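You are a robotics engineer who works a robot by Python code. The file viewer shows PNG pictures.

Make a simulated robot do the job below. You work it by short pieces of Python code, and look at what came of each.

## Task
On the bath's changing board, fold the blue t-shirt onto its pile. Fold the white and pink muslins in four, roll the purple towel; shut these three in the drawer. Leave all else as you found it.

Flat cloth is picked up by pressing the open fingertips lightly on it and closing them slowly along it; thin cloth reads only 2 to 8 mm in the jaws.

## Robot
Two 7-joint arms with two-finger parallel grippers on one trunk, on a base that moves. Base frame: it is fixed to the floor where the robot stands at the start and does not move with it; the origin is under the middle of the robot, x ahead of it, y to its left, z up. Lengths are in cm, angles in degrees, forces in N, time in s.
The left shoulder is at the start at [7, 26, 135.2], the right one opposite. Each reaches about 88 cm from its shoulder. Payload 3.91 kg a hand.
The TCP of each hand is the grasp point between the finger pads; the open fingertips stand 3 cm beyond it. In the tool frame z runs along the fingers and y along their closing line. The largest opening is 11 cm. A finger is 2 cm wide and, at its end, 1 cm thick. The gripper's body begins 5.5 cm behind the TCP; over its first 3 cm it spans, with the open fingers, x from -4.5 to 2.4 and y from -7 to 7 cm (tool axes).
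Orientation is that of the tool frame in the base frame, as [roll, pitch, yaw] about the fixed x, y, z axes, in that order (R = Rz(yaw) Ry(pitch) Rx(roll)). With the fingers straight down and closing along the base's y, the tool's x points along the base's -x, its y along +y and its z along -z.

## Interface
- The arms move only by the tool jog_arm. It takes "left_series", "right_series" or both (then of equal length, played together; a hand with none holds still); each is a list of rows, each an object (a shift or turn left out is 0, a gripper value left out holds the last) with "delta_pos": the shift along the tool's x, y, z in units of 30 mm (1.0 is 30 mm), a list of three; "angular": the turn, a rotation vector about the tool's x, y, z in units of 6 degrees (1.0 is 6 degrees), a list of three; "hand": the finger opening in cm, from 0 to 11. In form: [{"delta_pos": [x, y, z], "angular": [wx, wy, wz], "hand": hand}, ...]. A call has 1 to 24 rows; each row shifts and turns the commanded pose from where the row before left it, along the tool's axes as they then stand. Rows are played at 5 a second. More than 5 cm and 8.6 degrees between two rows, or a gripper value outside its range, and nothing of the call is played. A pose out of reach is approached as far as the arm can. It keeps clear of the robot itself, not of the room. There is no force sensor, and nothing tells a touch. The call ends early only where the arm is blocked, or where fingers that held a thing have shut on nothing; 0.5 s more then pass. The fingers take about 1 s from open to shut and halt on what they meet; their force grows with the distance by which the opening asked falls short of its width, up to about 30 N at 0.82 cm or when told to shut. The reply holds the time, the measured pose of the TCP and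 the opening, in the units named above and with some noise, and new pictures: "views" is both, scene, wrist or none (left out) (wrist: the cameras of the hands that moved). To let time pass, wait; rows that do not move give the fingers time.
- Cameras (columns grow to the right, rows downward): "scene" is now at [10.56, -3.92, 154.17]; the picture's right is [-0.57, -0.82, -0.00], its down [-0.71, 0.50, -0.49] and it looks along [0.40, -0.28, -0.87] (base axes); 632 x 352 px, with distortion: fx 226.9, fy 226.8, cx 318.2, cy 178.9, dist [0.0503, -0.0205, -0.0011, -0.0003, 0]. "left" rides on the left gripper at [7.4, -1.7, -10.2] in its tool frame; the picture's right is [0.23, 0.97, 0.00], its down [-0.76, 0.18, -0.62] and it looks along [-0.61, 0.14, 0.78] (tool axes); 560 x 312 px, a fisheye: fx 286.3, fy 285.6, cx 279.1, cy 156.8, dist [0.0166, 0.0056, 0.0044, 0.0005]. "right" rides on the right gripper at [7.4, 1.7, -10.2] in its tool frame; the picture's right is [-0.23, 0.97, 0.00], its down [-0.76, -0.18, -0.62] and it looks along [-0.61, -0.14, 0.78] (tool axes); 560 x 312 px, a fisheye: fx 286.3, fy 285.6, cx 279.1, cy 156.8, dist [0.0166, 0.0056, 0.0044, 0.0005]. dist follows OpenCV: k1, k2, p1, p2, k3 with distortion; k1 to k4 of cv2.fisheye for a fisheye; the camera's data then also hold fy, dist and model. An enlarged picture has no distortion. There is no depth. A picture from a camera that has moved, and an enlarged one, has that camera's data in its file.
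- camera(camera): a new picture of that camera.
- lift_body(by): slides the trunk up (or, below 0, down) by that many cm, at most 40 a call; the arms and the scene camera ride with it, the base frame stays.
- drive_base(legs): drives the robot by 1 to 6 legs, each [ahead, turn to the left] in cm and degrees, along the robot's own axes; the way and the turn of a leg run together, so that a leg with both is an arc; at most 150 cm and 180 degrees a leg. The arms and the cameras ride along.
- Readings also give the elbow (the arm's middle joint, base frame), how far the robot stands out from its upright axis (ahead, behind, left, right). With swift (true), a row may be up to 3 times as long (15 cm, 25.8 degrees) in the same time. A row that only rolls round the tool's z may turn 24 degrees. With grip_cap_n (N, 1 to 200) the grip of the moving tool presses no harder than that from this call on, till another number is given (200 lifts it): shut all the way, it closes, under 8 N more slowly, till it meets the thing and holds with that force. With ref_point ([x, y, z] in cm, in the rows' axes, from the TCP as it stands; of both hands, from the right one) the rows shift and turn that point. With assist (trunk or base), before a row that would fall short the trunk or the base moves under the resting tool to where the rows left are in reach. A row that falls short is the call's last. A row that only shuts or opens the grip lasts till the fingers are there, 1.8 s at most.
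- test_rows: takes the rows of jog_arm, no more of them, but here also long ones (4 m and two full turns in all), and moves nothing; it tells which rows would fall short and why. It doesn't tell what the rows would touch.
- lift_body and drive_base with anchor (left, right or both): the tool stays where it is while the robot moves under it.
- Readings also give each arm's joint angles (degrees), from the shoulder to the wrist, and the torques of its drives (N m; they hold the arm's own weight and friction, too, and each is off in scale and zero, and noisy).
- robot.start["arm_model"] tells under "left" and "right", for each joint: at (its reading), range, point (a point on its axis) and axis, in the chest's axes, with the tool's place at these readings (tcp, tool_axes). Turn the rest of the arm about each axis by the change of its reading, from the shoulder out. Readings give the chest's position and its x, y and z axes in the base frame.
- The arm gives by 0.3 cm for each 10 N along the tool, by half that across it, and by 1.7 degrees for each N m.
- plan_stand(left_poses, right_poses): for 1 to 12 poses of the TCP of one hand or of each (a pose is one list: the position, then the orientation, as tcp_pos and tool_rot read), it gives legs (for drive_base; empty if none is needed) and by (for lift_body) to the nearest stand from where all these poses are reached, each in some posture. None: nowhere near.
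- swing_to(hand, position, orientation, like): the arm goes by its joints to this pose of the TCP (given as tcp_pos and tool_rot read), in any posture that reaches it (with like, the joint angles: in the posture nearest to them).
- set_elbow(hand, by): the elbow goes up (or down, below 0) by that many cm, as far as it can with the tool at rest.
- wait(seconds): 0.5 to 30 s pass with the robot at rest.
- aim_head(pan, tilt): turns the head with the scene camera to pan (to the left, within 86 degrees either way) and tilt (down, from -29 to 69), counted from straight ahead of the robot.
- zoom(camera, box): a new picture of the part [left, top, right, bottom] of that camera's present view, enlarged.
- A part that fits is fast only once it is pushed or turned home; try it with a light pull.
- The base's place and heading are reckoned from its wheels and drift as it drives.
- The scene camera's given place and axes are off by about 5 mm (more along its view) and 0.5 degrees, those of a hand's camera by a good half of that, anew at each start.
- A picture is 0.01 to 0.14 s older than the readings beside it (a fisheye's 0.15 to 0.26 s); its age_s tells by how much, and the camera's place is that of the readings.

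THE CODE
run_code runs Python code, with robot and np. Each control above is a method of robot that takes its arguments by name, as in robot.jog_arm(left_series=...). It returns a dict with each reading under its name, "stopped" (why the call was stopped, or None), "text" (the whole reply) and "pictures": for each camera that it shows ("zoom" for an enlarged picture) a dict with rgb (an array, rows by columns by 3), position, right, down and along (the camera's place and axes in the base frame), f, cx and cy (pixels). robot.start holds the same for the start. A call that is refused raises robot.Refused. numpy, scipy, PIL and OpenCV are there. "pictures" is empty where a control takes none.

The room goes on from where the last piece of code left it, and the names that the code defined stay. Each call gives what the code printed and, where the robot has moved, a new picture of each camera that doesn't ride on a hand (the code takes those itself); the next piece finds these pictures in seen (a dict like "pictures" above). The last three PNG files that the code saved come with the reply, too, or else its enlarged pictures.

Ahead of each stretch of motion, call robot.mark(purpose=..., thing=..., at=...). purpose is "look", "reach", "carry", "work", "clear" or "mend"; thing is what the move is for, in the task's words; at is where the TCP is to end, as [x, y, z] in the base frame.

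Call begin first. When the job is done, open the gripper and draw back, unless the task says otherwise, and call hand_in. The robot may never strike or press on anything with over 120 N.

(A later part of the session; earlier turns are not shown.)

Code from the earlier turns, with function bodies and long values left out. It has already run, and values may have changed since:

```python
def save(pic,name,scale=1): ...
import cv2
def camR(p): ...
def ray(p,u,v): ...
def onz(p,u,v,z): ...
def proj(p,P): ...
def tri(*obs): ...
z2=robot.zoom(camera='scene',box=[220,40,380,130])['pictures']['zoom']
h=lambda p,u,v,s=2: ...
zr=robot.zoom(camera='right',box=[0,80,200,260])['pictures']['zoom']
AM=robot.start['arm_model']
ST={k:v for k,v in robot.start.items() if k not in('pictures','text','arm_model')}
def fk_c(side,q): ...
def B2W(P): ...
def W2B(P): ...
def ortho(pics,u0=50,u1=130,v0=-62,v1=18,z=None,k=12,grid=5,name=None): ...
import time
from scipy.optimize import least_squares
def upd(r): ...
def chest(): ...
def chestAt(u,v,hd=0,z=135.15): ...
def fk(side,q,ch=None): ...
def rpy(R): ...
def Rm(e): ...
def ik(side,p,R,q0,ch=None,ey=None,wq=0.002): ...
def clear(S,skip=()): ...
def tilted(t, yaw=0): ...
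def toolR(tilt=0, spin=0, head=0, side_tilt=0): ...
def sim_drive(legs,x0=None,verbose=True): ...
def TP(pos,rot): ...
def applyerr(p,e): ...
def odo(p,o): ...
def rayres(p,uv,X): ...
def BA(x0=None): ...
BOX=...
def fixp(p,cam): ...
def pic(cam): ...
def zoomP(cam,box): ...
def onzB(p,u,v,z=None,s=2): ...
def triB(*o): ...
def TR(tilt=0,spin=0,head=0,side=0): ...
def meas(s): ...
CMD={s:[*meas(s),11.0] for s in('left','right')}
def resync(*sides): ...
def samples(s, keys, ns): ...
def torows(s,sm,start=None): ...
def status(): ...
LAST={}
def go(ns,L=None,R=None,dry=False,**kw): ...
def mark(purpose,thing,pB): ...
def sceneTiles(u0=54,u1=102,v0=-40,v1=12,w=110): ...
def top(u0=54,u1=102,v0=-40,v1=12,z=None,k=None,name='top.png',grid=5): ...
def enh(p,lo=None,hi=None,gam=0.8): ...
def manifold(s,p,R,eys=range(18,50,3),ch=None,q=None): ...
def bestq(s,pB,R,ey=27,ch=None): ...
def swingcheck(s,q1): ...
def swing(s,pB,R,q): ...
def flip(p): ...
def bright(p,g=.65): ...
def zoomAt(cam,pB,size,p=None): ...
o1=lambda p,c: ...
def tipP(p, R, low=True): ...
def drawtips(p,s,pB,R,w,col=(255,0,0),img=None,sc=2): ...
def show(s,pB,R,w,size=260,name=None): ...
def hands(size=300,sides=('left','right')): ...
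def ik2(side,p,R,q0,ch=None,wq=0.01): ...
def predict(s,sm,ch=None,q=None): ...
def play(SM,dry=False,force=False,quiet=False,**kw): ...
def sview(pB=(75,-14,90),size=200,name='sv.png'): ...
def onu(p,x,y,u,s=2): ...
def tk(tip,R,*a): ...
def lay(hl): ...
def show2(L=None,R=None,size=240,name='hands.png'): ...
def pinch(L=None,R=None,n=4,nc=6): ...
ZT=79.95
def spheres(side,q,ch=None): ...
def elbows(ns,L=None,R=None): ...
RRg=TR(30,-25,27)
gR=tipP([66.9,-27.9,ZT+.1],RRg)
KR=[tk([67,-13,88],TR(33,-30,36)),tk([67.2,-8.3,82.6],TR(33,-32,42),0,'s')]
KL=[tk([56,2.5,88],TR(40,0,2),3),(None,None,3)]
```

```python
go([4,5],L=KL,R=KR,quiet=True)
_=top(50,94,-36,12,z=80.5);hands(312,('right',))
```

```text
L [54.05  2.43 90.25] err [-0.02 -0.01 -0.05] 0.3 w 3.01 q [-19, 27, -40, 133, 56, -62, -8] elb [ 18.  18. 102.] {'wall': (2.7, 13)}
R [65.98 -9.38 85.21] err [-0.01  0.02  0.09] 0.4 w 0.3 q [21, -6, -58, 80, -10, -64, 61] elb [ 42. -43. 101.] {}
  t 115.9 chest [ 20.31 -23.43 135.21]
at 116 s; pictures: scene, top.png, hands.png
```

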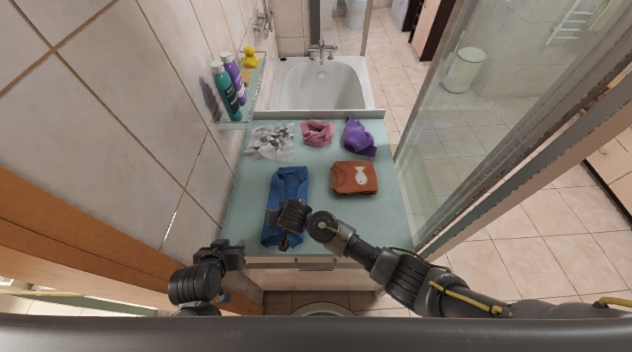

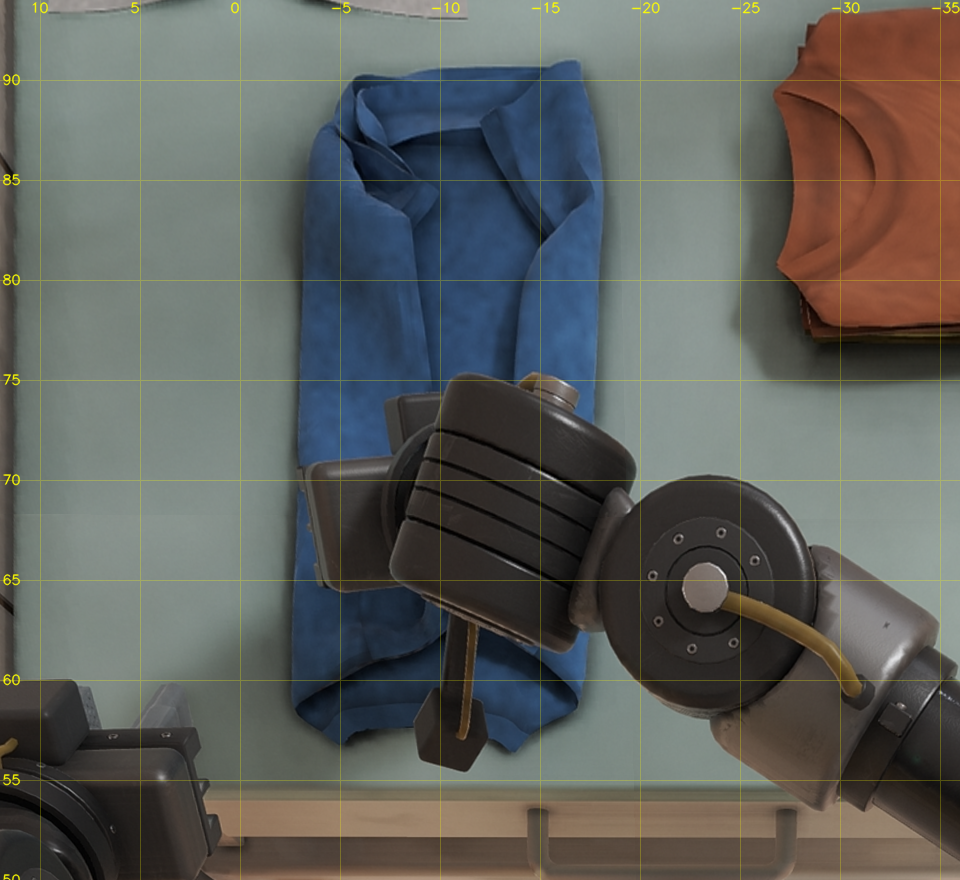

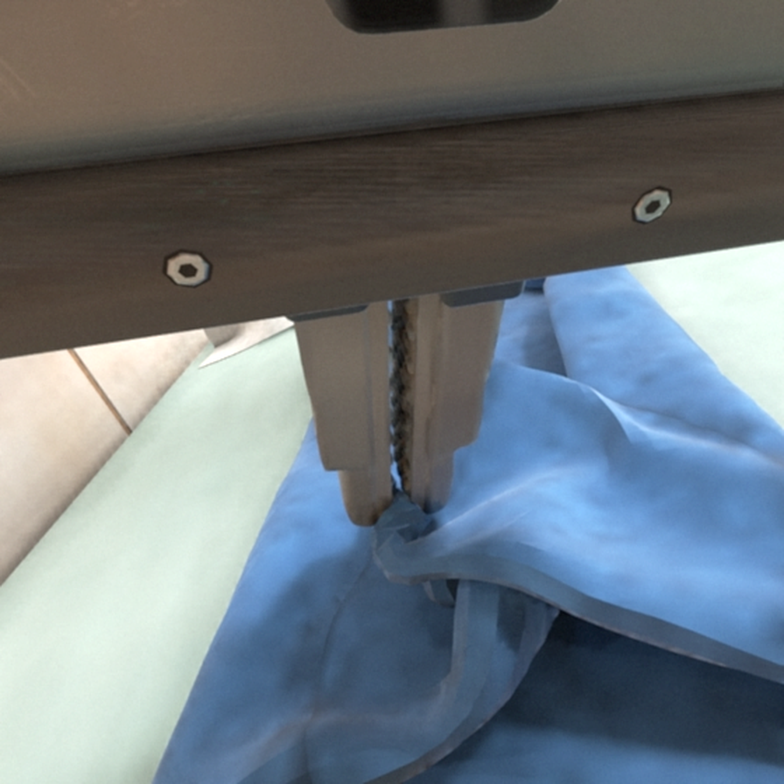

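```python
RLg=TR(32,8,-14);RRg=TR(36,-22,30)
gL=tipP([87.3,-5.2,ZT+.15],RLg);gR=tipP([88.2,-16.4,ZT+.15],RRg)
KR=[(None,None,2.4),tk([67.2,-6,83.2],TR(33,-32,42),2.4),tk([68,-9,87.5],TR(33,-30,40),2.8),tk([78,-16.5,88],TR(34,-25,33),3.6),(gR+[-.5,0,3.2],RRg,4.4)]
for a,b in((-10,-16),(-20,-22),(0,-8)):
    KL=[(None,None,3),(None,None,3),tk([57,2,88],TR(40,0,a/2),3.2),tk([70,-2,89],TR(36,4,b),3.8),(gL+[-.5,0,3.2],RLg,4.4)]
    elbows([3,3,3,6,7],KL,KR)
```

```text
left ey [41, 41, 41, 42, 48, 52, 52, 49, 46, 43, 40] J5 [57, 57, 57, 54, 40, 17, -28, -48, -49, -45, -41] {'wall': (-6.0, 5)} 0.06
right ey [19, 19, 18, 18, 19, 21, 22, 22, 21, 20, 19] J5 [-10, -10, -11, -14, -19, -22, -25, -26, -24, -21, -18] {'post': (3.0, 5)} 0.0
left ey [41, 41, 41, 44, 52, 54, 54, 51, 48, 44, 40] J5 [57, 57, 57, 51, 27, 4, -28, -43, -47, -44, -41] {'wall': (-6.0, 5)} 0.04
right ey [19, 19, 18, 18, 19, 21, 22, 22, 21, 20, 19] J5 [-10, -10, -11, -14, -19, -22, -25, -26, -24, -21, -18] {'post': (3.0, 5)} 0.0
left ey [41, 41, 41, 41, 42, 44, 37, 27, 27, 28, 28] J5 [57, 57, 57, 56, 53, 43, -11, -30, -29, -25, -22] {'wall': (0.1, 8)} 0.15
right ey [19, 19, 18, 18, 19, 21, 22, 22, 21, 20, 19] J5 [-10, -10, -11, -14, -19, -22, -25, -26, -24, -21, -18] {'post': (3.0, 5)} 0.0
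at 116 s; pictures: none, as the robot has not moved
```

```python
mark('reach','blue t-shirt',gL)
r=upd(robot.set_elbow(hand='left',by=-3));print(r['stopped']);status()
for a,b in((0,-8),(-4,-12),(4,-4)):
    KL=[(None,None,3),(None,None,3),tk([57,2,88],TR(40,0,a/2),3.2),tk([70,-2,89],TR(36,4,b),3.8),(gL+[-.5,0,3.2],RLg,4.4)]
    elbows([3,3,3,6,7],KL)
```

```text
None
L [54.04  2.39 90.26] err [-0.03 -0.04 -0.04] 0.3 w 3.01 q [-26, 17, -24, 133, 39, -63, -9] elb [ 14.  12. 101.] {'wall': (2.7, 13)}
R [65.98 -9.37 85.18] err [-0.    0.02  0.06] 0.3 w 0.3 q [21, -6, -58, 80, -10, -64, 61] elb [ 42. -43. 101.] {}
  t 116.8 chest [ 20.32 -23.47 135.13]
left ey [35, 35, 35, 36, 37, 39, 32, 25, 25, 25, 25] J5 [39, 39, 39, 39, 36, 29, -9, -20, -19, -17, -15] {'wall': (2.7, 13)} 0.1
left ey [35, 35, 35, 36, 40, 44, 45, 41, 39, 38, 36] J5 [39, 39, 39, 38, 31, 16, -36, -59, -55, -45, -39] {'wall': (-6.0, 5)} 0.09
left ey [35, 35, 35, 35, 34, 32, 30, 26, 21, 19, 19] J5 [39, 39, 39, 39, 40, 41, 37, 29, 21, 12, 8] {'wall': (2.7, 13)} 0.02
at 117 s; pictures: scene
```

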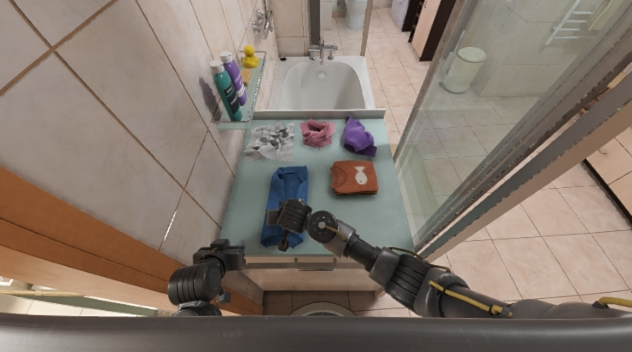

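```python
def rotv(a,t):
    c,s=np.cos(t),np.sin(t);x,y,z=a;C=1-c
    return np.array([[c+x*x*C,x*y*C-z*s,x*z*C+y*s],[y*x*C+z*s,c+y*y*C,y*z*C-x*s],[z*x*C-y*s,z*y*C+x*s,c+z*z*C]])
_M={s:dict(ax=[np.array(a)/np.linalg.norm(a) for a in AM[s]['axis']],pt=np.array(AM[s]['point'],float),at=np.array(AM[s]['at']),T=np.array(AM[s]['tool_axes'],float).T,tcp=np.array(AM[s]['tcp']),rg=np.array(AM[s]['range'],float)) for s in AM if s in('left','right')}
for s in _M:
    U,_,V=np.linalg.svd(_M[s]['T']);_M[s]['T']=U@V
def fk_c(side,q):
    m=_M[side];R=np.eye(3);t=np.zeros(3);pts=np.empty((7,3));axs=np.empty((7,3));d=np.radians(np.asarray(q,float)-m['at'])
    for i in range(7):
        pw=R@m['pt'][i]+t;aw=R@m['ax'][i];pts[i]=pw;axs[i]=aw;Ri=rotv(aw,d[i]);R=Ri@R;t=Ri@(t-pw)+pw
    return R@m['tcp']+t,R@m['T'],pts,axs
def eylim(e): return 19.7-max(0,e[0]-19)*.33
def step_ik(s,q,p,R,it=5):
    m=_M[s];sg=1 if s=='left' else -1;q=q.copy()
    for k in range(it+1):
        pp,RR,pts,axs=fk_c(s,q);E=R@RR.T
        e=np.concatenate([p-pp,20*np.array([E[2,1]-E[1,2],E[0,2]-E[2,0],E[1,0]-E[0,1]])])
        if k==it or (k>0 and np.linalg.norm(e)<.01): break
        J=np.vstack([np.cross(axs,pp-pts).T,40*axs.T]);ee=e
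        viol=eylim(pts[3])-sg*pts[3][1]
        if viol>0:
            Je=np.zeros(7);Je[:3]=sg*np.cross(axs[:3],pts[3]-pts[:3])[:,1];J=np.vstack([J,.5*Je]);ee=np.append(e,.5*viol)
        for tr in range(3):
            dq=np.degrees(J.T@np.linalg.solve(J@J.T+.3*np.eye(len(J)),ee));qn=q+dq
            hit=((qn<m['rg'][:,0]+1)&(dq<0))|((qn>m['rg'][:,1]-1)&(dq>0))
            if not hit.any(): break
            J[:,hit]=0
        q=q+dq*min(1,20/max(np.abs(dq).max(),1e-9))
    return q,float(np.linalg.norm(e)),pts
def chain(s,sm,ch=None,q=None):
    c,C=chest() if ch is None else ch;q=np.array(ST[s+'_joint angles'] if q is None else q,float);Q=[];Es=[];EL=[]
    for p,R,g in sm:
        q,e,pts=step_ik(s,q,C.T@(p-c),C.T@R);Q.append(q);Es.append(e);EL.append(pts[3])
    return np.array(Q),np.array(Es),np.array(EL)
def predict(s,sm,ch=None,q=None):
    Q,Es,EL=chain(s,sm,ch,q);worst={}
    for q in Q:
        for k,(d,j) in clear(spheres(s,q,ch)[:-2]).items():
            if d<worst.get(k,(99,))[0]: worst[k]=(d,j)
    return Q,Es.max(),{k:v for k,v in worst.items() if v[0]<3.5}
def OR(tilt,close,head): return TR(tilt,close-head,head)   # close: heading of the tool's "forward" (0: jaws close along v)
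def nathead(s,tip):
    c,C=chest();sh=W2B(c+C@np.array([7,26 if s=='left' else -26,0]));return np.degrees(np.arctan2(tip[1]-sh[1],tip[0]-sh[0]))
def K_(tip,tilt=None,close=None,g=None,head=None,stop=False,dh=12): return dict(tip=tip,tilt=tilt,close=close,g=g,head=head,stop=stop,dh=dh)
def build(s,keys,hs):
    out=[];i=0
    for k in keys:
        if k['tip'] is None: t=(None,None,k['g'])
        else:
            if k['head'] is None: hd=nathead(s,k['tip'])+hs[i];i+=1
            else: hd=k['head']
            R=OR(k['tilt'],k['close'],hd);k['hd']=hd;t=(tipP(k['tip'],R),R,k['g'])
        out.append(t+(('s',) if k['stop'] else ()))
    return out
def tune(s,keys,ns,eyt=23.5):
    free=[k for k in keys if k['tip'] is not None and k['head'] is None]
    if not free: return build(s,keys,[])
    def f(hs):
        Q,Es,EL=chain(s,samples(s,build(s,keys,hs),ns));ey=np.abs(EL[:,1]);lim=np.array([eylim(e) for e in EL])
        tgt=np.minimum(eyt,lim+4.5);w=np.clip((EL[:,0]-2)/14,.25,1)
        dq=np.abs(np.diff(Q,axis=0)).max(1)
        return np.concatenate([w*np.maximum(0,ey-tgt)/3,np.maximum(0,lim+2.5-ey)/1.2,Q[:,4]/70,Es*10,np.maximum(0,dq-8)/4,hs/np.array([k['dh'] for k in free]),[(ey[-1]-tgt[-1])/3,Q[-1,4]/30]])
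    best=min((least_squares(f,np.full(len(free),x0),diff_step=None,x_scale=5,max_nfev=15,jac=lambda x:np.array([(f(x+.3*e)-f(x-.3*e))/.6 for e in np.eye(len(x))]).T) for x0 in(0.,5.,-5.)),key=lambda r:r.cost)
    return build(s,keys,best.x)
PLAN={}
def plan(ns,L=None,R=None,show=True):
    KL=tune('left',L,ns) if L else None;KR=tune('right',R,ns) if R else None
    PLAN.update(ns=ns,L=KL,R=KR)
    if show:
        for s,K in(('L',L),('R',R)):
            if K: print(s,'heads',[round(k['hd']) for k in K if k['tip'] is not None])
        elbows(ns,KL,KR)
    return KL,KR
def do(purpose,thing,ns,L=None,R=None,dry=False,**kw):
    KL,KR=plan(ns,L,R);last=[k[0] for k in (KR or KL) if k[0] is not None]
    if not last and KL: last=[k[0] for k in KL if k[0] is not None]
    if not dry: mark(purpose,thing,last[-1] if last else W2B(CMD['right' if R else 'left'][0]))
    return go(ns,L=KL,R=KR,dry=dry,**kw)
H=lambda g=None:K_(None,g=g)
t0=time.time()
L=[H(3),H(3),K_([58,1.5,87],45,0,3.2),K_([71,-2,87.5],45,-3,3.8),K_([86.8,-5.2,83.4],33,-8,4.4)]
R=[H(2.4),K_([67.2,-6,82.8],33,10,2.4,head=42),K_([68,-9,87],36,10,2.8),K_([78,-16.5,87.5],38,10,3.6),K_([87.7,-16.4,83.4],36,15,4.4)]
do('reach','blue t-shirt',[3,3,3,6,7],L,R,dry=True);print(time.time()-t0)
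```

```text
L heads [9, 3, -11]
R heads [42, 36, 39, 27]
left ey [35, 35, 35, 33, 28, 27, 27, 27, 26, 23, 22] J5 [39, 39, 39, 42, 47, 47, 43, 34, 21, 9, 3] {'wall': (2.7, 13)} 0.0
right ey [19, 19, 18, 18, 21, 22, 23, 23, 22, 21, 19] J5 [-10, -10, -13, -11, -9, -14, -23, -27, -25, -21, -17] {'post': (2.5, 5)} 0.01
rows 22 max step 2.9 cm 3.9 deg
  left q [21, -7, 0, 76, 2, -65, -9] ikerr 0.00 dq 9 maxJ5 47 elb [ 44.  -2. 101.] {'wall': (2.7, 13)}
  right q [41, -8, -47, 48, -16, -47, 50] ikerr 0.01 dq 6 maxJ5 27 elb [ 53. -42. 109.] {'post': (2.5, 5)}
  test: every row is in reach
3.7479960918426514
at 117 s; pictures: scene
```

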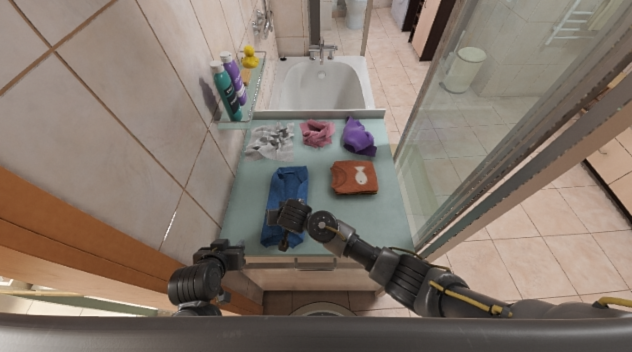

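```python
mark('reach','blue t-shirt',PLAN['R'][-1][0]);go(PLAN['ns'],L=PLAN['L'],R=PLAN['R'],quiet=True)
RLg=OR(33,-8,-11);RRg=OR(36,15,27)
gL=tipP([87.3,-5.2,ZT+.15],RLg);gR=tipP([88.2,-16.4,ZT+.15],RRg)
_=top(50,94,-36,12,z=80.5);show2((gL,RLg,4.4),(gR,RRg,4.4))
```

```text
L [85.15 -4.9  86.37] err [-0.05 -0.   -0.04] 0.1 w 4.32 q [21, -7, 0, 76, 2, -65, -10] elb [ 44.  -2. 101.] {}
R [ 86.08 -17.11  86.38] err [-0.04  0.08  0.04] 0.2 w 4.42 q [42, -8, -49, 48, -17, -46, 54] elb [ 54. -42. 109.] {}
  t 122.4 chest [ 20.29 -23.44 135.11]
at 122 s; pictures: scene, top.png, hands.png
```

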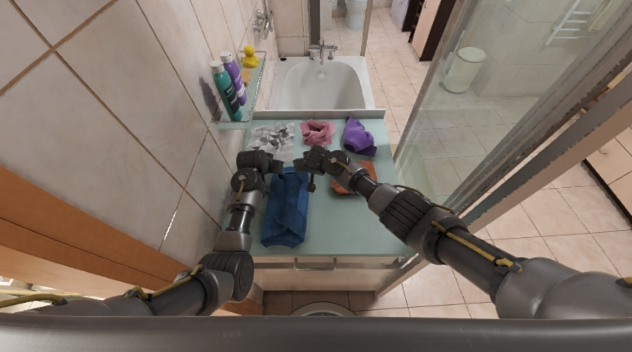

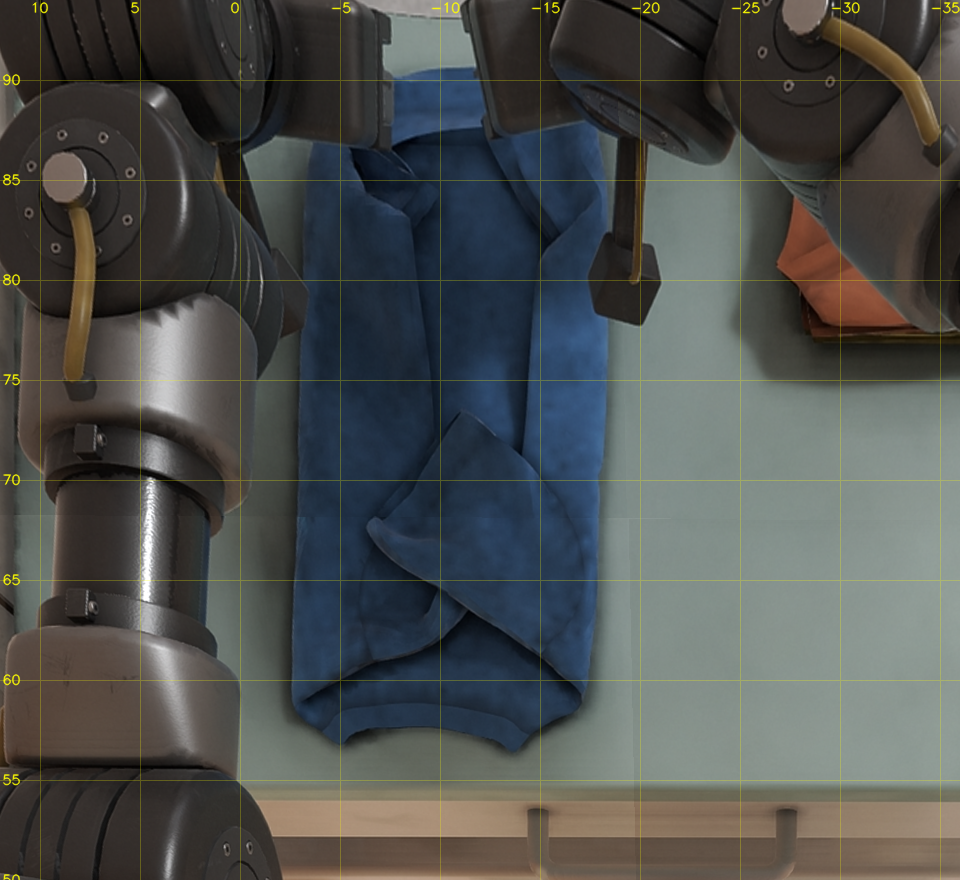

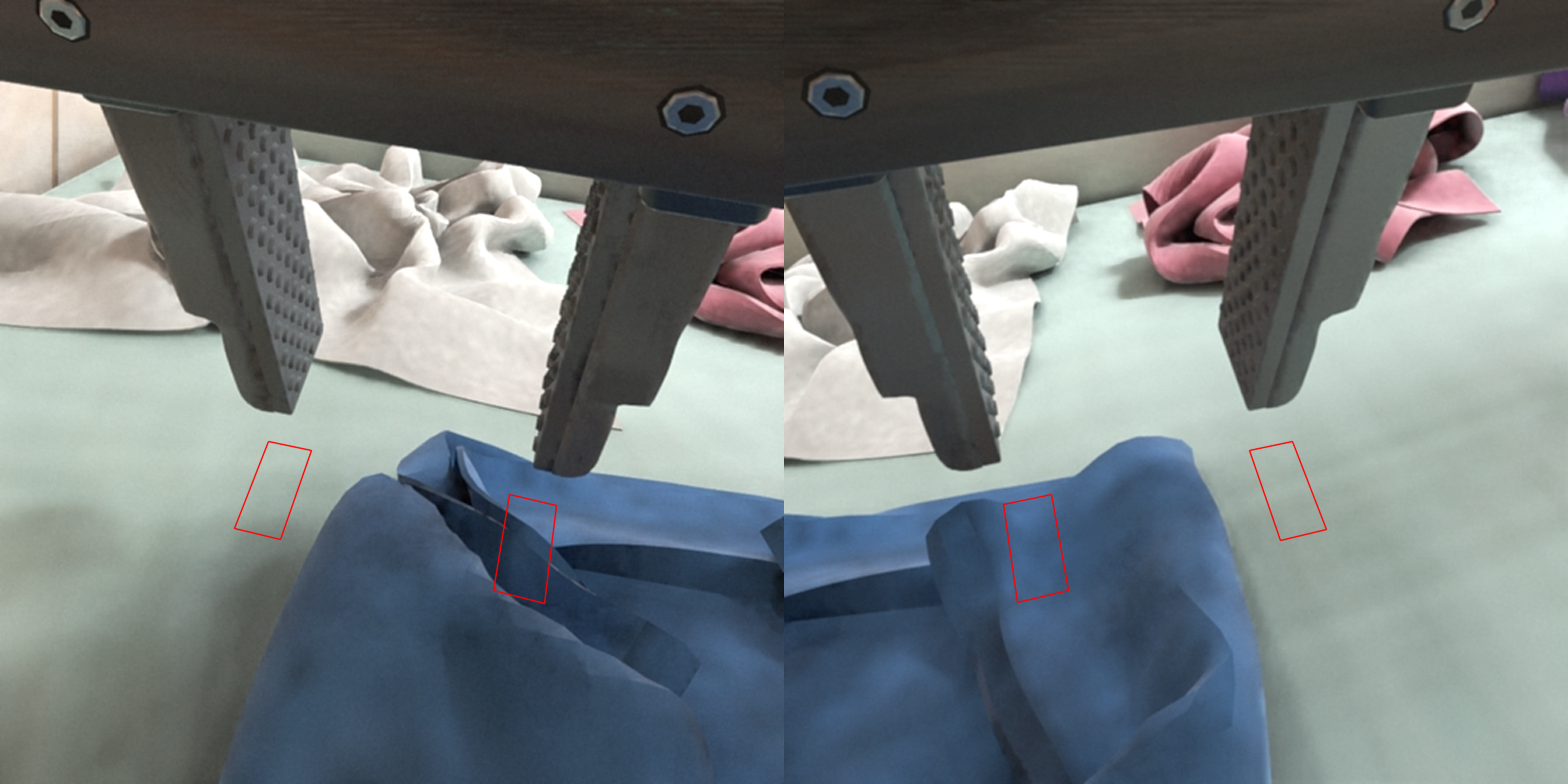

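```python
gL=tipP([87.4,-5.3,80.3],RLg);gR=tipP([88.2,-16.5,80.3],RRg)
pinch(L=(gL,RLg,4.4),R=(gR,RRg,4.4));hands(260)
L=[K_([85.5,-5.1,86.5],38,-6),K_([75.5,-4.8,92.3],50,-4),K_([65.5,-4.5,89.5],56,-2),K_([60.2,-4.3,83],58,0,stop=True)]
R=[K_([86.2,-16.5,86.5],40,12),K_([76,-16.2,92.3],50,10),K_([65.8,-15.9,89.5],56,10),K_([60.2,-15.7,83],58,12,stop=True)]
do('work','blue t-shirt',[4,5,5,6],L,R,dry=True)
```

```text
L [85.74 -5.05 83.42] err [-0.05 -0.06  0.11] 0.5 w 0.83 q [22, -7, 2, 69, 1, -59, -10] elb [ 45.  -2. 102.] {}
R [ 86.55 -17.22  83.37] err [-0.08  0.08  0.13] 0.5 w 0.3 q [43, -10, -50, 37, -14, -38, 51] elb [ 54. -40. 110.] {}
  t 130.9 chest [ 20.25 -23.47 135.11]
L heads [-7, -7, -9, -8]
R heads [17, 51, 51, 41]
left ey [22, 22, 22, 22, 22, 22, 23, 24, 24, 24] J5 [2, 5, 8, 10, 9, 1, -4, -5, -4, -4] {} 0.0
right ey [18, 20, 22, 23, 23, 24, 25, 26, 26, 25] J5 [-13, -8, -10, -28, -43, -40, -31, -20, -5, 4] {'post': (1.4, 5)} 0.0
rows 20 max step 2.7 cm 8.1 deg
  left q [-30, -3, -4, 115, -4, -28, 3] ikerr 0.00 dq 7 maxJ5 10 elb [ 11.   0. 101.] {}
  right q [-10, 2, -43, 100, 6, -34, 22] ikerr 0.00 dq 11 maxJ5 43 elb [ 23. -48.  97.] {'post': (1.4, 5)}
  test: every row is in reach
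at 131 s; pictures: scene, hands.png
```

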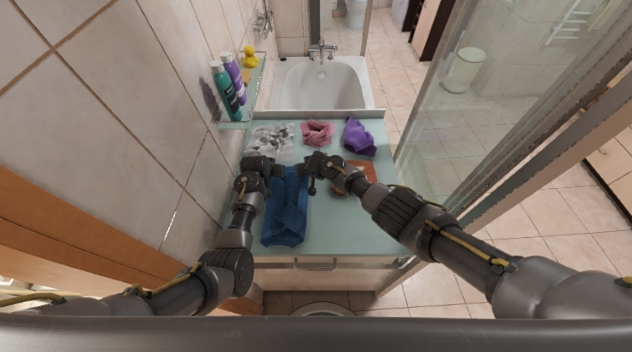

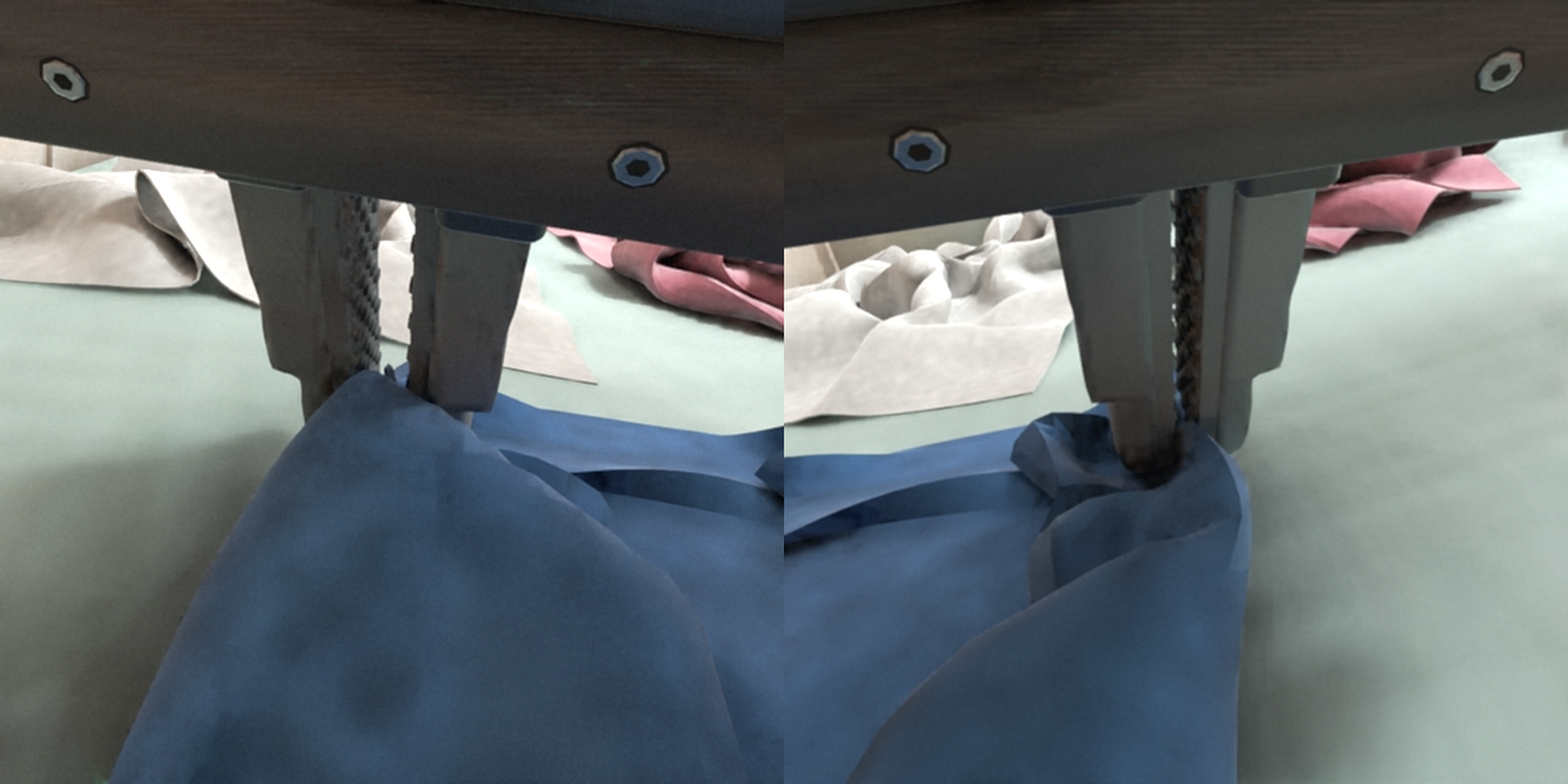

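```python
def curhead(s):
    z=W2B(CMD[s][1][:,2]);return np.degrees(np.arctan2(z[1],z[0]))
def tune(s,keys,ns,eyt=23.5):
    free=[k for k in keys if k['tip'] is not None and k['head'] is None]
    if not free: return build(s,keys,[])
    h0=curhead(s)-nathead(s,W2B(CMD[s][0]))
    def f(hs):
        Q,Es,EL=chain(s,samples(s,build(s,keys,hs),ns));ey=np.abs(EL[:,1]);lim=np.array([eylim(e) for e in EL])
        tgt=np.minimum(eyt,lim+5.5);w=np.clip((EL[:,0]-2)/14,.25,1)
        dq=np.abs(np.diff(Q,axis=0)).max(1)
        off=[h0]+[k['hd']-nathead(s,k['tip']) for k in keys if k['tip'] is not None]
        return np.concatenate([w*np.maximum(0,ey-tgt)/3,np.maximum(0,lim+2-ey)/1.5,Q[:,4]/70,Es*10,np.maximum(0,dq-8)/4,hs/np.array([k['dh'] for k in free]),np.diff(off)/6,[(ey[-1]-tgt[-1])/4,Q[-1,4]/40]])
    best=min((least_squares(f,np.full(len(free),x0),x_scale=5,max_nfev=15,jac=lambda x:np.array([(f(x+.3*e)-f(x-.3*e))/.6 for e in np.eye(len(x))]).T) for x0 in(0.,5.,-5.)),key=lambda r:r.cost)
    return build(s,keys,best.x)
do('work','blue t-shirt',[4,5,5,6],L,R,dry=True)
```

```text
L heads [-8, -7, -9, -9]
R heads [33, 51, 53, 50]
left ey [21, 21, 22, 22, 22, 22, 23, 23, 24, 24] J5 [2, 4, 6, 8, 7, 1, -3, -4, -5, -5] {} 0.0
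right ey [18, 20, 22, 24, 25, 26, 27, 28, 28, 28] J5 [-15, -19, -24, -35, -42, -39, -31, -23, -14, -9] {'post': (1.0, 5)} 0.01
rows 20 max step 2.7 cm 4.4 deg
  left q [-30, -3, -3, 115, -5, -28, 4] ikerr 0.00 dq 7 maxJ5 8 elb [ 11.   1. 101.] {}
  right q [-5, 6, -42, 100, -9, -34, 40] ikerr 0.01 dq 7 maxJ5 42 elb [ 26. -52.  97.] {'post': (1.0, 5)}
  test: every row is in reach
at 131 s; pictures: scene
```

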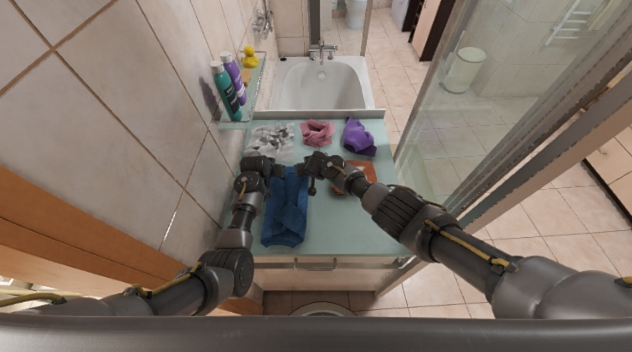

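```python
zrc=o1(zr,'right')
print([onzB(zrc,x,y,0) for x,y in[(1085,42),(1080,8),(1048,2)]])
p=pic('scene');img=cv2.resize(p['rgb'],None,fx=2.5,fy=2.5,interpolation=cv2.INTER_CUBIC)
for (u,v),col in(((52.8,-54),(255,0,0)),((55.8,-54),(0,255,0)),((52.8,-57),(0,0,255))):
    px=(proj(p,B2W([[u,v,z] for z in range(0,140,5)]))+.5)*2.5-.5;cv2.polylines(img,[px.astype(np.int32)],False,col,1,cv2.LINE_AA)
for s in('left','right'):
    for S in spheres(s,ST[s+'_joint angles'])[3:12]:
        c=(proj(p,S[:3])[0]+.5)*2.5;d=np.linalg.norm(S[:3]-p['position']);n=np.cross(S[:3]-p['position'],[0,0,1.]);n/=np.linalg.norm(n);m=np.cross(S[:3]-p['position'],n)/d
        ring=[S[:3]+S[3]*(np.cos(t)*n+np.sin(t)*m) for t in np.linspace(0,6.283,30)]
        cv2.polylines(img,[((proj(p,ring)+.5)*2.5).astype(np.int32)],False,(0,255,255),1,cv2.LINE_AA)
save(img,'dbg.png')
```

```text
[array([ 55.86, -55.25,   0.  ]), array([ 52.9, -55.3,   0. ]), array([ 52.56, -58.23,   0.  ])]
at 131 s; pictures: dbg.png
```

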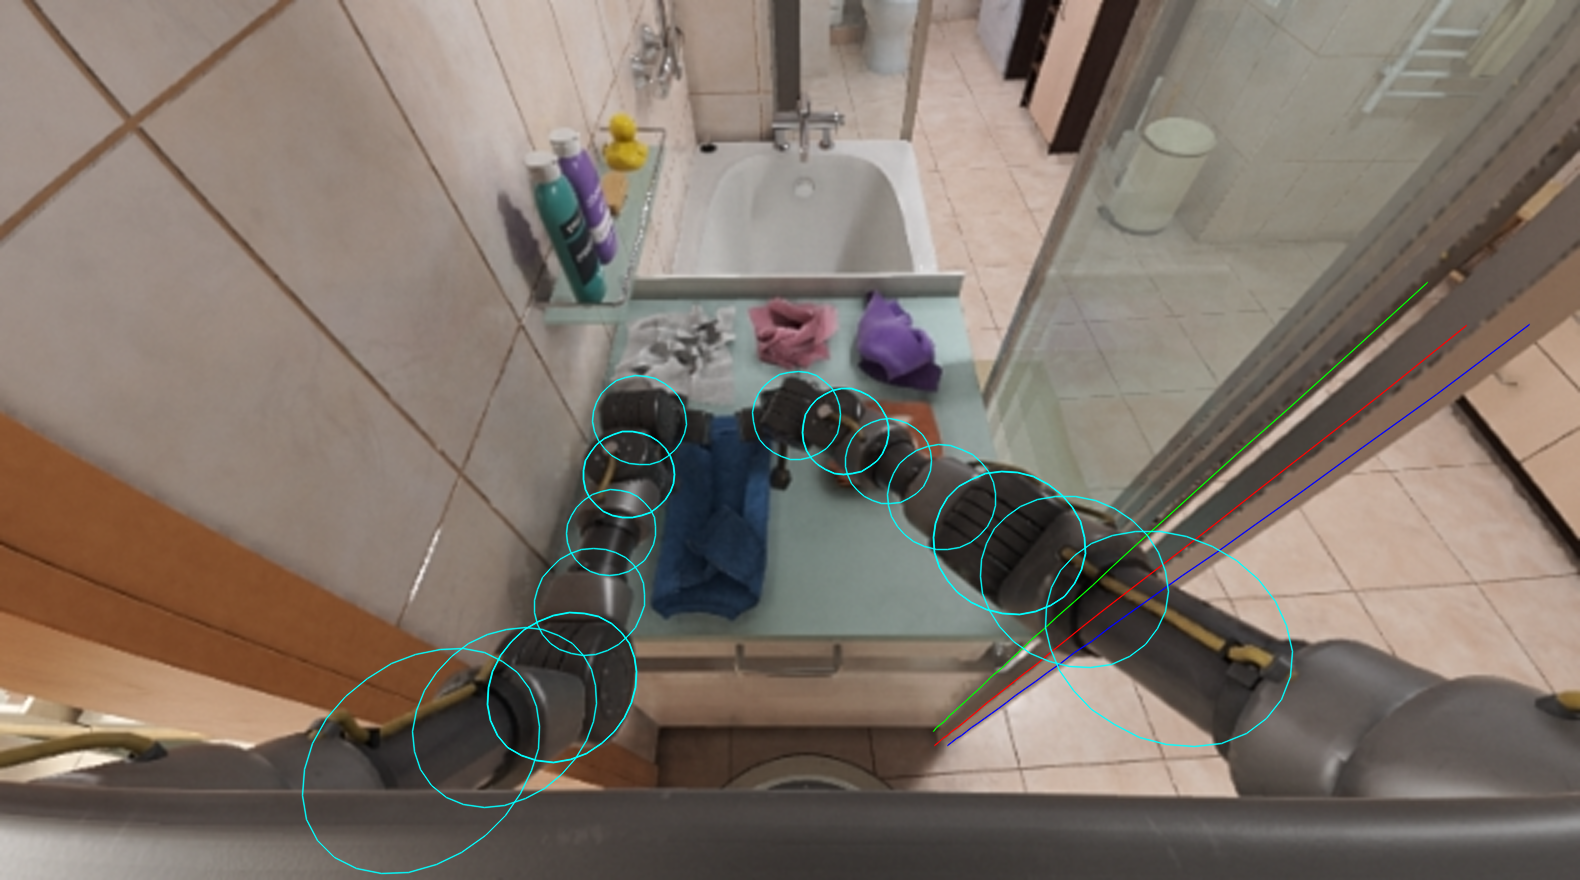

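```python
BOX['post']=([52.4,-58.5,0],[56,-54.8,250]);BOX['glass']=([56,-58,0],[100,-54.3,250])
for k,hd_ in zip(R,(33,46,50,48)): k['head']=hd_
do('work','blue t-shirt',[4,5,5,6],L,R)
_=top(50,94,-36,12,z=82);hands(300)
```

```text
L heads [-8, -7, -9, -9]
R heads [33, 46, 50, 48]
left ey [21, 21, 22, 22, 22, 22, 23, 23, 24, 24] J5 [2, 4, 6, 8, 7, 1, -3, -4, -5, -5] {} 0.0
right ey [18, 20, 22, 24, 26, 27, 29, 29, 30, 30] J5 [-16, -19, -24, -30, -33, -29, -22, -14, -6, -2] {'post': (2.5, 5)} 0.01
rows 20 max step 2.7 cm 3.4 deg
  left q [-30, -3, -3, 115, -5, -28, 4] ikerr 0.00 dq 7 maxJ5 8 elb [ 11.   1. 101.] {}
  right q [-3, 9, -49, 100, -1, -34, 41] ikerr 0.01 dq 7 maxJ5 33 elb [ 27. -53.  97.] {'post': (2.5, 5)}
  test: every row is in reach
L [57.59 -3.93 85.31] err [-0.1  -0.04 -0.03] 0.5 w 0.39 q [-30, -2, -4, 116, -4, -28, 4] elb [ 11.   1. 101.] {}
R [ 58.48 -17.55  85.2 ] err [-0.02  0.04 -0.01] 0.3 w 0.3 q [-2, 10, -50, 100, 0, -34, 41] elb [ 28. -53.  97.] {}
  t 135.4 chest [ 20.33 -23.48 135.15]
at 138 s; pictures: scene, top.png, hands.png
```

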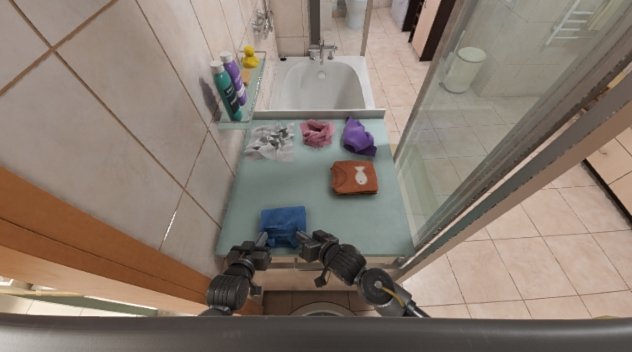

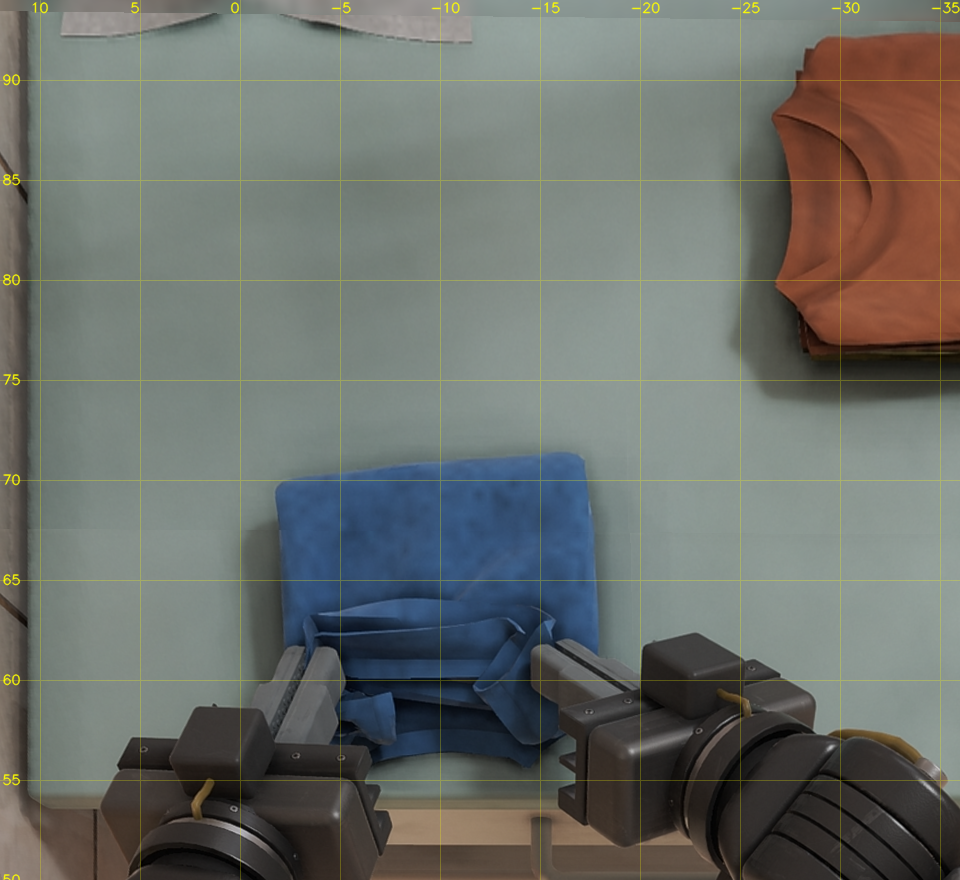

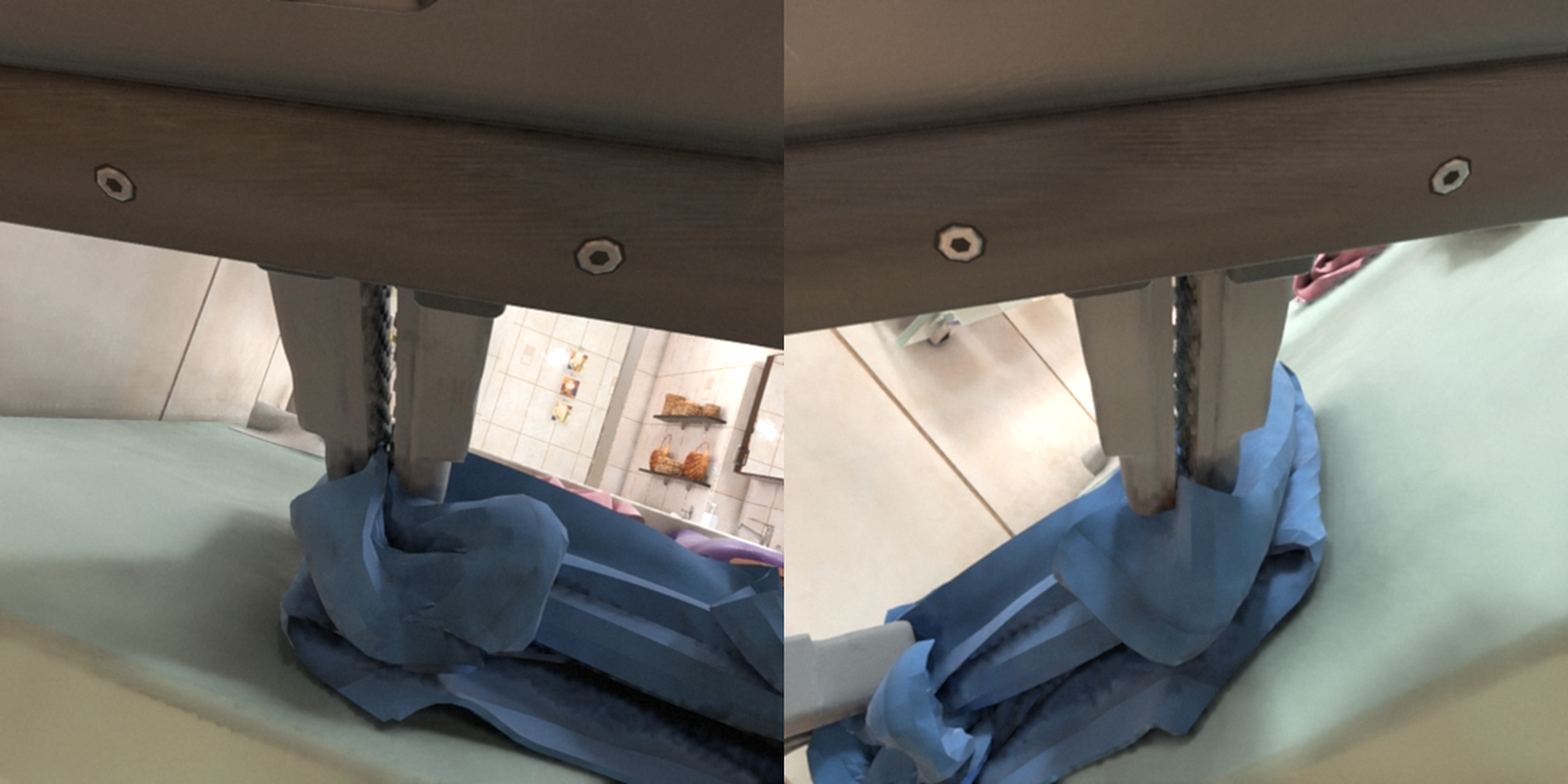

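```python
pz=zoomAt('scene',[85,-37,83],70);save(pz,'pz.png',2)
z2c=o1(z2,'scene')
for tl,hd_ in((45,-55),(50,-70),(55,-85)):
  for sp in(-90,90):
    R_=TR(tl,sp+(-90-hd_)*0.8,hd_)
    for tip in([84.5,-31,86.5],[84.5,-42,99]):
        q,e=bestq('left',tipP(tip,R_),R_,ey=20);print(tl,hd_,sp,tip,q.round(0),round(e,2),W2B(fk('left',q)[2][3]).round(0))
```

```text
45 -55 -90 [84.5, -31, 86.5] [  32.   -8.  -19.   59.  -38.  -44. -113.] 0.0 [ 50.  -4. 105.]
45 -55 -90 [84.5, -42, 99] [ 52.  -9. -47.  60. -45. -42. -72.] 0.01 [ 58.  -6. 114.]
45 -55 90 [84.5, -31, 86.5] [ 32.  -8. -18.  59. -38. -44.  67.] 0.0 [ 50.  -4. 105.]
45 -55 90 [84.5, -42, 99] [ 51. -10. -46.  60. -45. -42. 108.] 0.01 [ 58.  -6. 114.]
50 -70 -90 [84.5, -31, 86.5] [  39.   -8.   -8.   41.  -52.  -36. -117.] 0.0 [ 53.  -4. 108.]
50 -70 -90 [84.5, -42, 99] [ 54.  -9. -43.  50. -51. -26. -74.] 0.01 [ 59.  -5. 115.]
50 -70 90 [84.5, -31, 86.5] [ 39.  -9.  -7.  41. -52. -37.  63.] 0.0 [ 53.  -4. 108.]
50 -70 90 [84.5, -42, 99] [ 54.  -9. -41.  50. -52. -27. 105.] 0.01 [ 59.  -6. 115.]
55 -85 -90 [84.5, -31, 86.5] [ 61.  -5. -97.  20. -29.  40. -53.] 0.03 [ 60.  -4. 117.]
55 -85 -90 [84.5, -42, 99] [ 69.  -9. -77.  33. -45.  18. -54.] 0.03 [ 62.  -6. 122.]
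55 -85 90 [84.5, -31, 86.5] [ 51. -13.  39.  10. -32. -58.  13.] 0.01 [ 58.  -4. 114.]
55 -85 90 [84.5, -42, 99] [ 68.  -9. -75.  32. -46.  17. 124.] 0.03 [ 62.  -7. 122.]
at 138 s; pictures: pz.png
```

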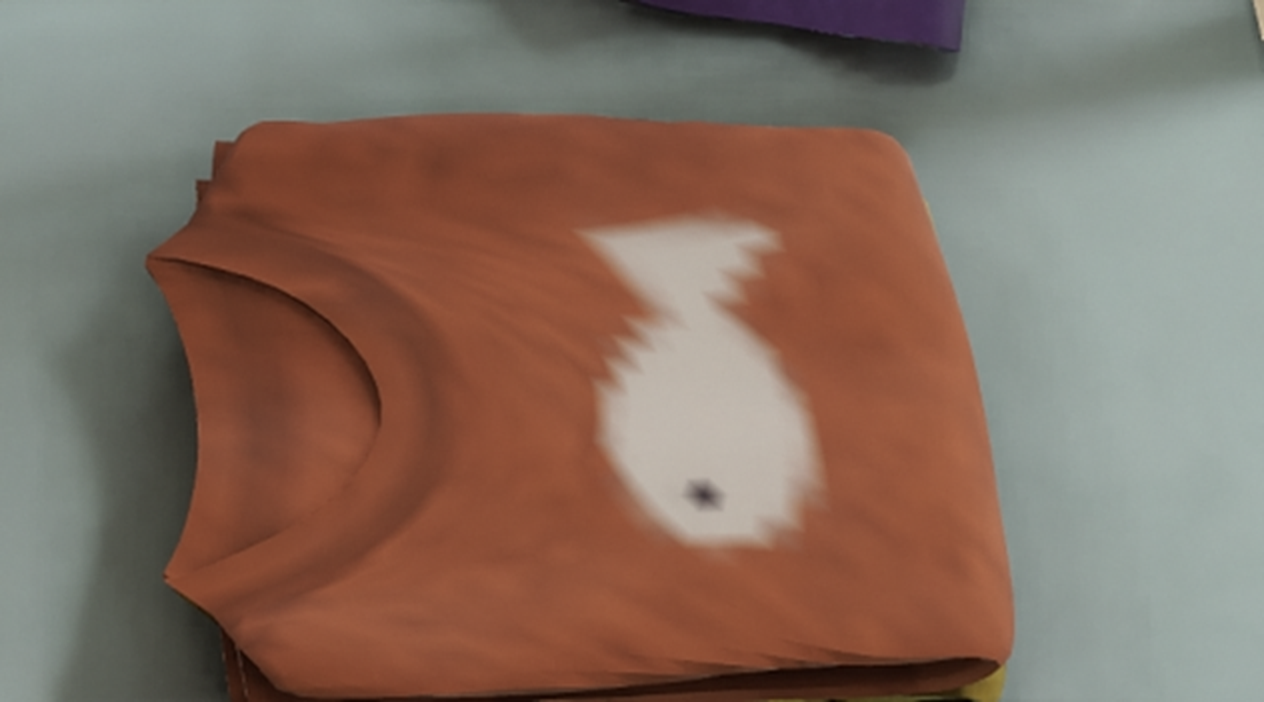

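```python
for nm,a,b in(('neck far',(146,262),(803,443)),('neck near',(166,577),(855,545)),('eye',(704,495),(1040,467)),('tail',(583,232),(960,393))):
    print(nm,*triB((pz,*a),(z2c,*b)))
print([onzB(pz,x,y,83.3) for x,y in[(250,124),(890,135),(1010,650),(290,692)]])
L=[K_([63.5,-4.5,88],58,-2,head=-8),K_([68.5,-4.6,91.5],58,-2,head=-8,stop=True),K_([66,-4.4,88],58,-1,head=-8),K_([63.7,-4.3,83.2],58,0,head=-8,stop=True),H(2.2)]
R=[K_([63.7,-15.8,88],58,12,head=48),K_([68.5,-16,91.5],58,12,head=48,stop=True),K_([65.8,-15.9,88],58,12,head=48),K_([63.2,-15.8,83.2],58,12,head=48,stop=True),H(2.2)]
do('mend','blue t-shirt',[3,4,3,4,3],L,R)
_=top(50,80,-28,4,z=82,k=25);hands(300)
```

```text
neck far [ 87.21 -26.57  83.2 ] [0.01 0.01]
neck near [ 79.22 -26.79  82.84] [0.01 0.01]
eye [ 80.66 -38.05  83.59] [0.03 0.03]
tail [ 87.7  -36.14  83.52] [0.01 0.01]
[array([ 91.01, -29.  ,  83.3 ]), array([ 90.54, -43.23,  83.3 ]), array([ 77.02, -43.91,  83.3 ]), array([ 76.12, -29.19,  83.3 ])]
L heads [-8, -8, -8, -8]
R heads [48, 48, 48, 48]
left ey [24, 23, 23, 23, 23, 23, 24, 24, 24] J5 [-4, -2, -2, -2, -2, -3, -3, -3, -3] {} 0.01
right ey [30, 30, 29, 29, 29, 30, 30, 30, 30] J5 [-2, -7, -13, -17, -12, -8, -5, -4, -4] {} 0.01
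rows 17 max step 2.4 cm 1.3 deg
  left q [-25, -3, -4, 113, -3, -31, 2] ikerr 0.01 dq 4 maxJ5 4 elb [ 14.   0. 100.] {}
  right q [2, 9, -48, 98, -4, -34, 45] ikerr 0.01 dq 3 maxJ5 17 elb [ 30. -53.  97.] {}
  test: every row is in reach
L [61.09 -3.94 85.43] err [-0.09  0.   -0.12] 0.2 w 2.23 q [-25, -3, -4, 113, -3, -30, 3] elb [ 14.   0. 100.] {}
R [ 61.48 -17.68  85.38] err [-0.01  0.01 -0.03] 0.3 w 2.25 q [1, 9, -48, 98, -4, -33, 44] elb [ 30. -53.  98.] {}
  t 143.6 chest [ 20.33 -23.45 135.2 ]
at 144 s; pictures: scene, top.png, hands.png
```

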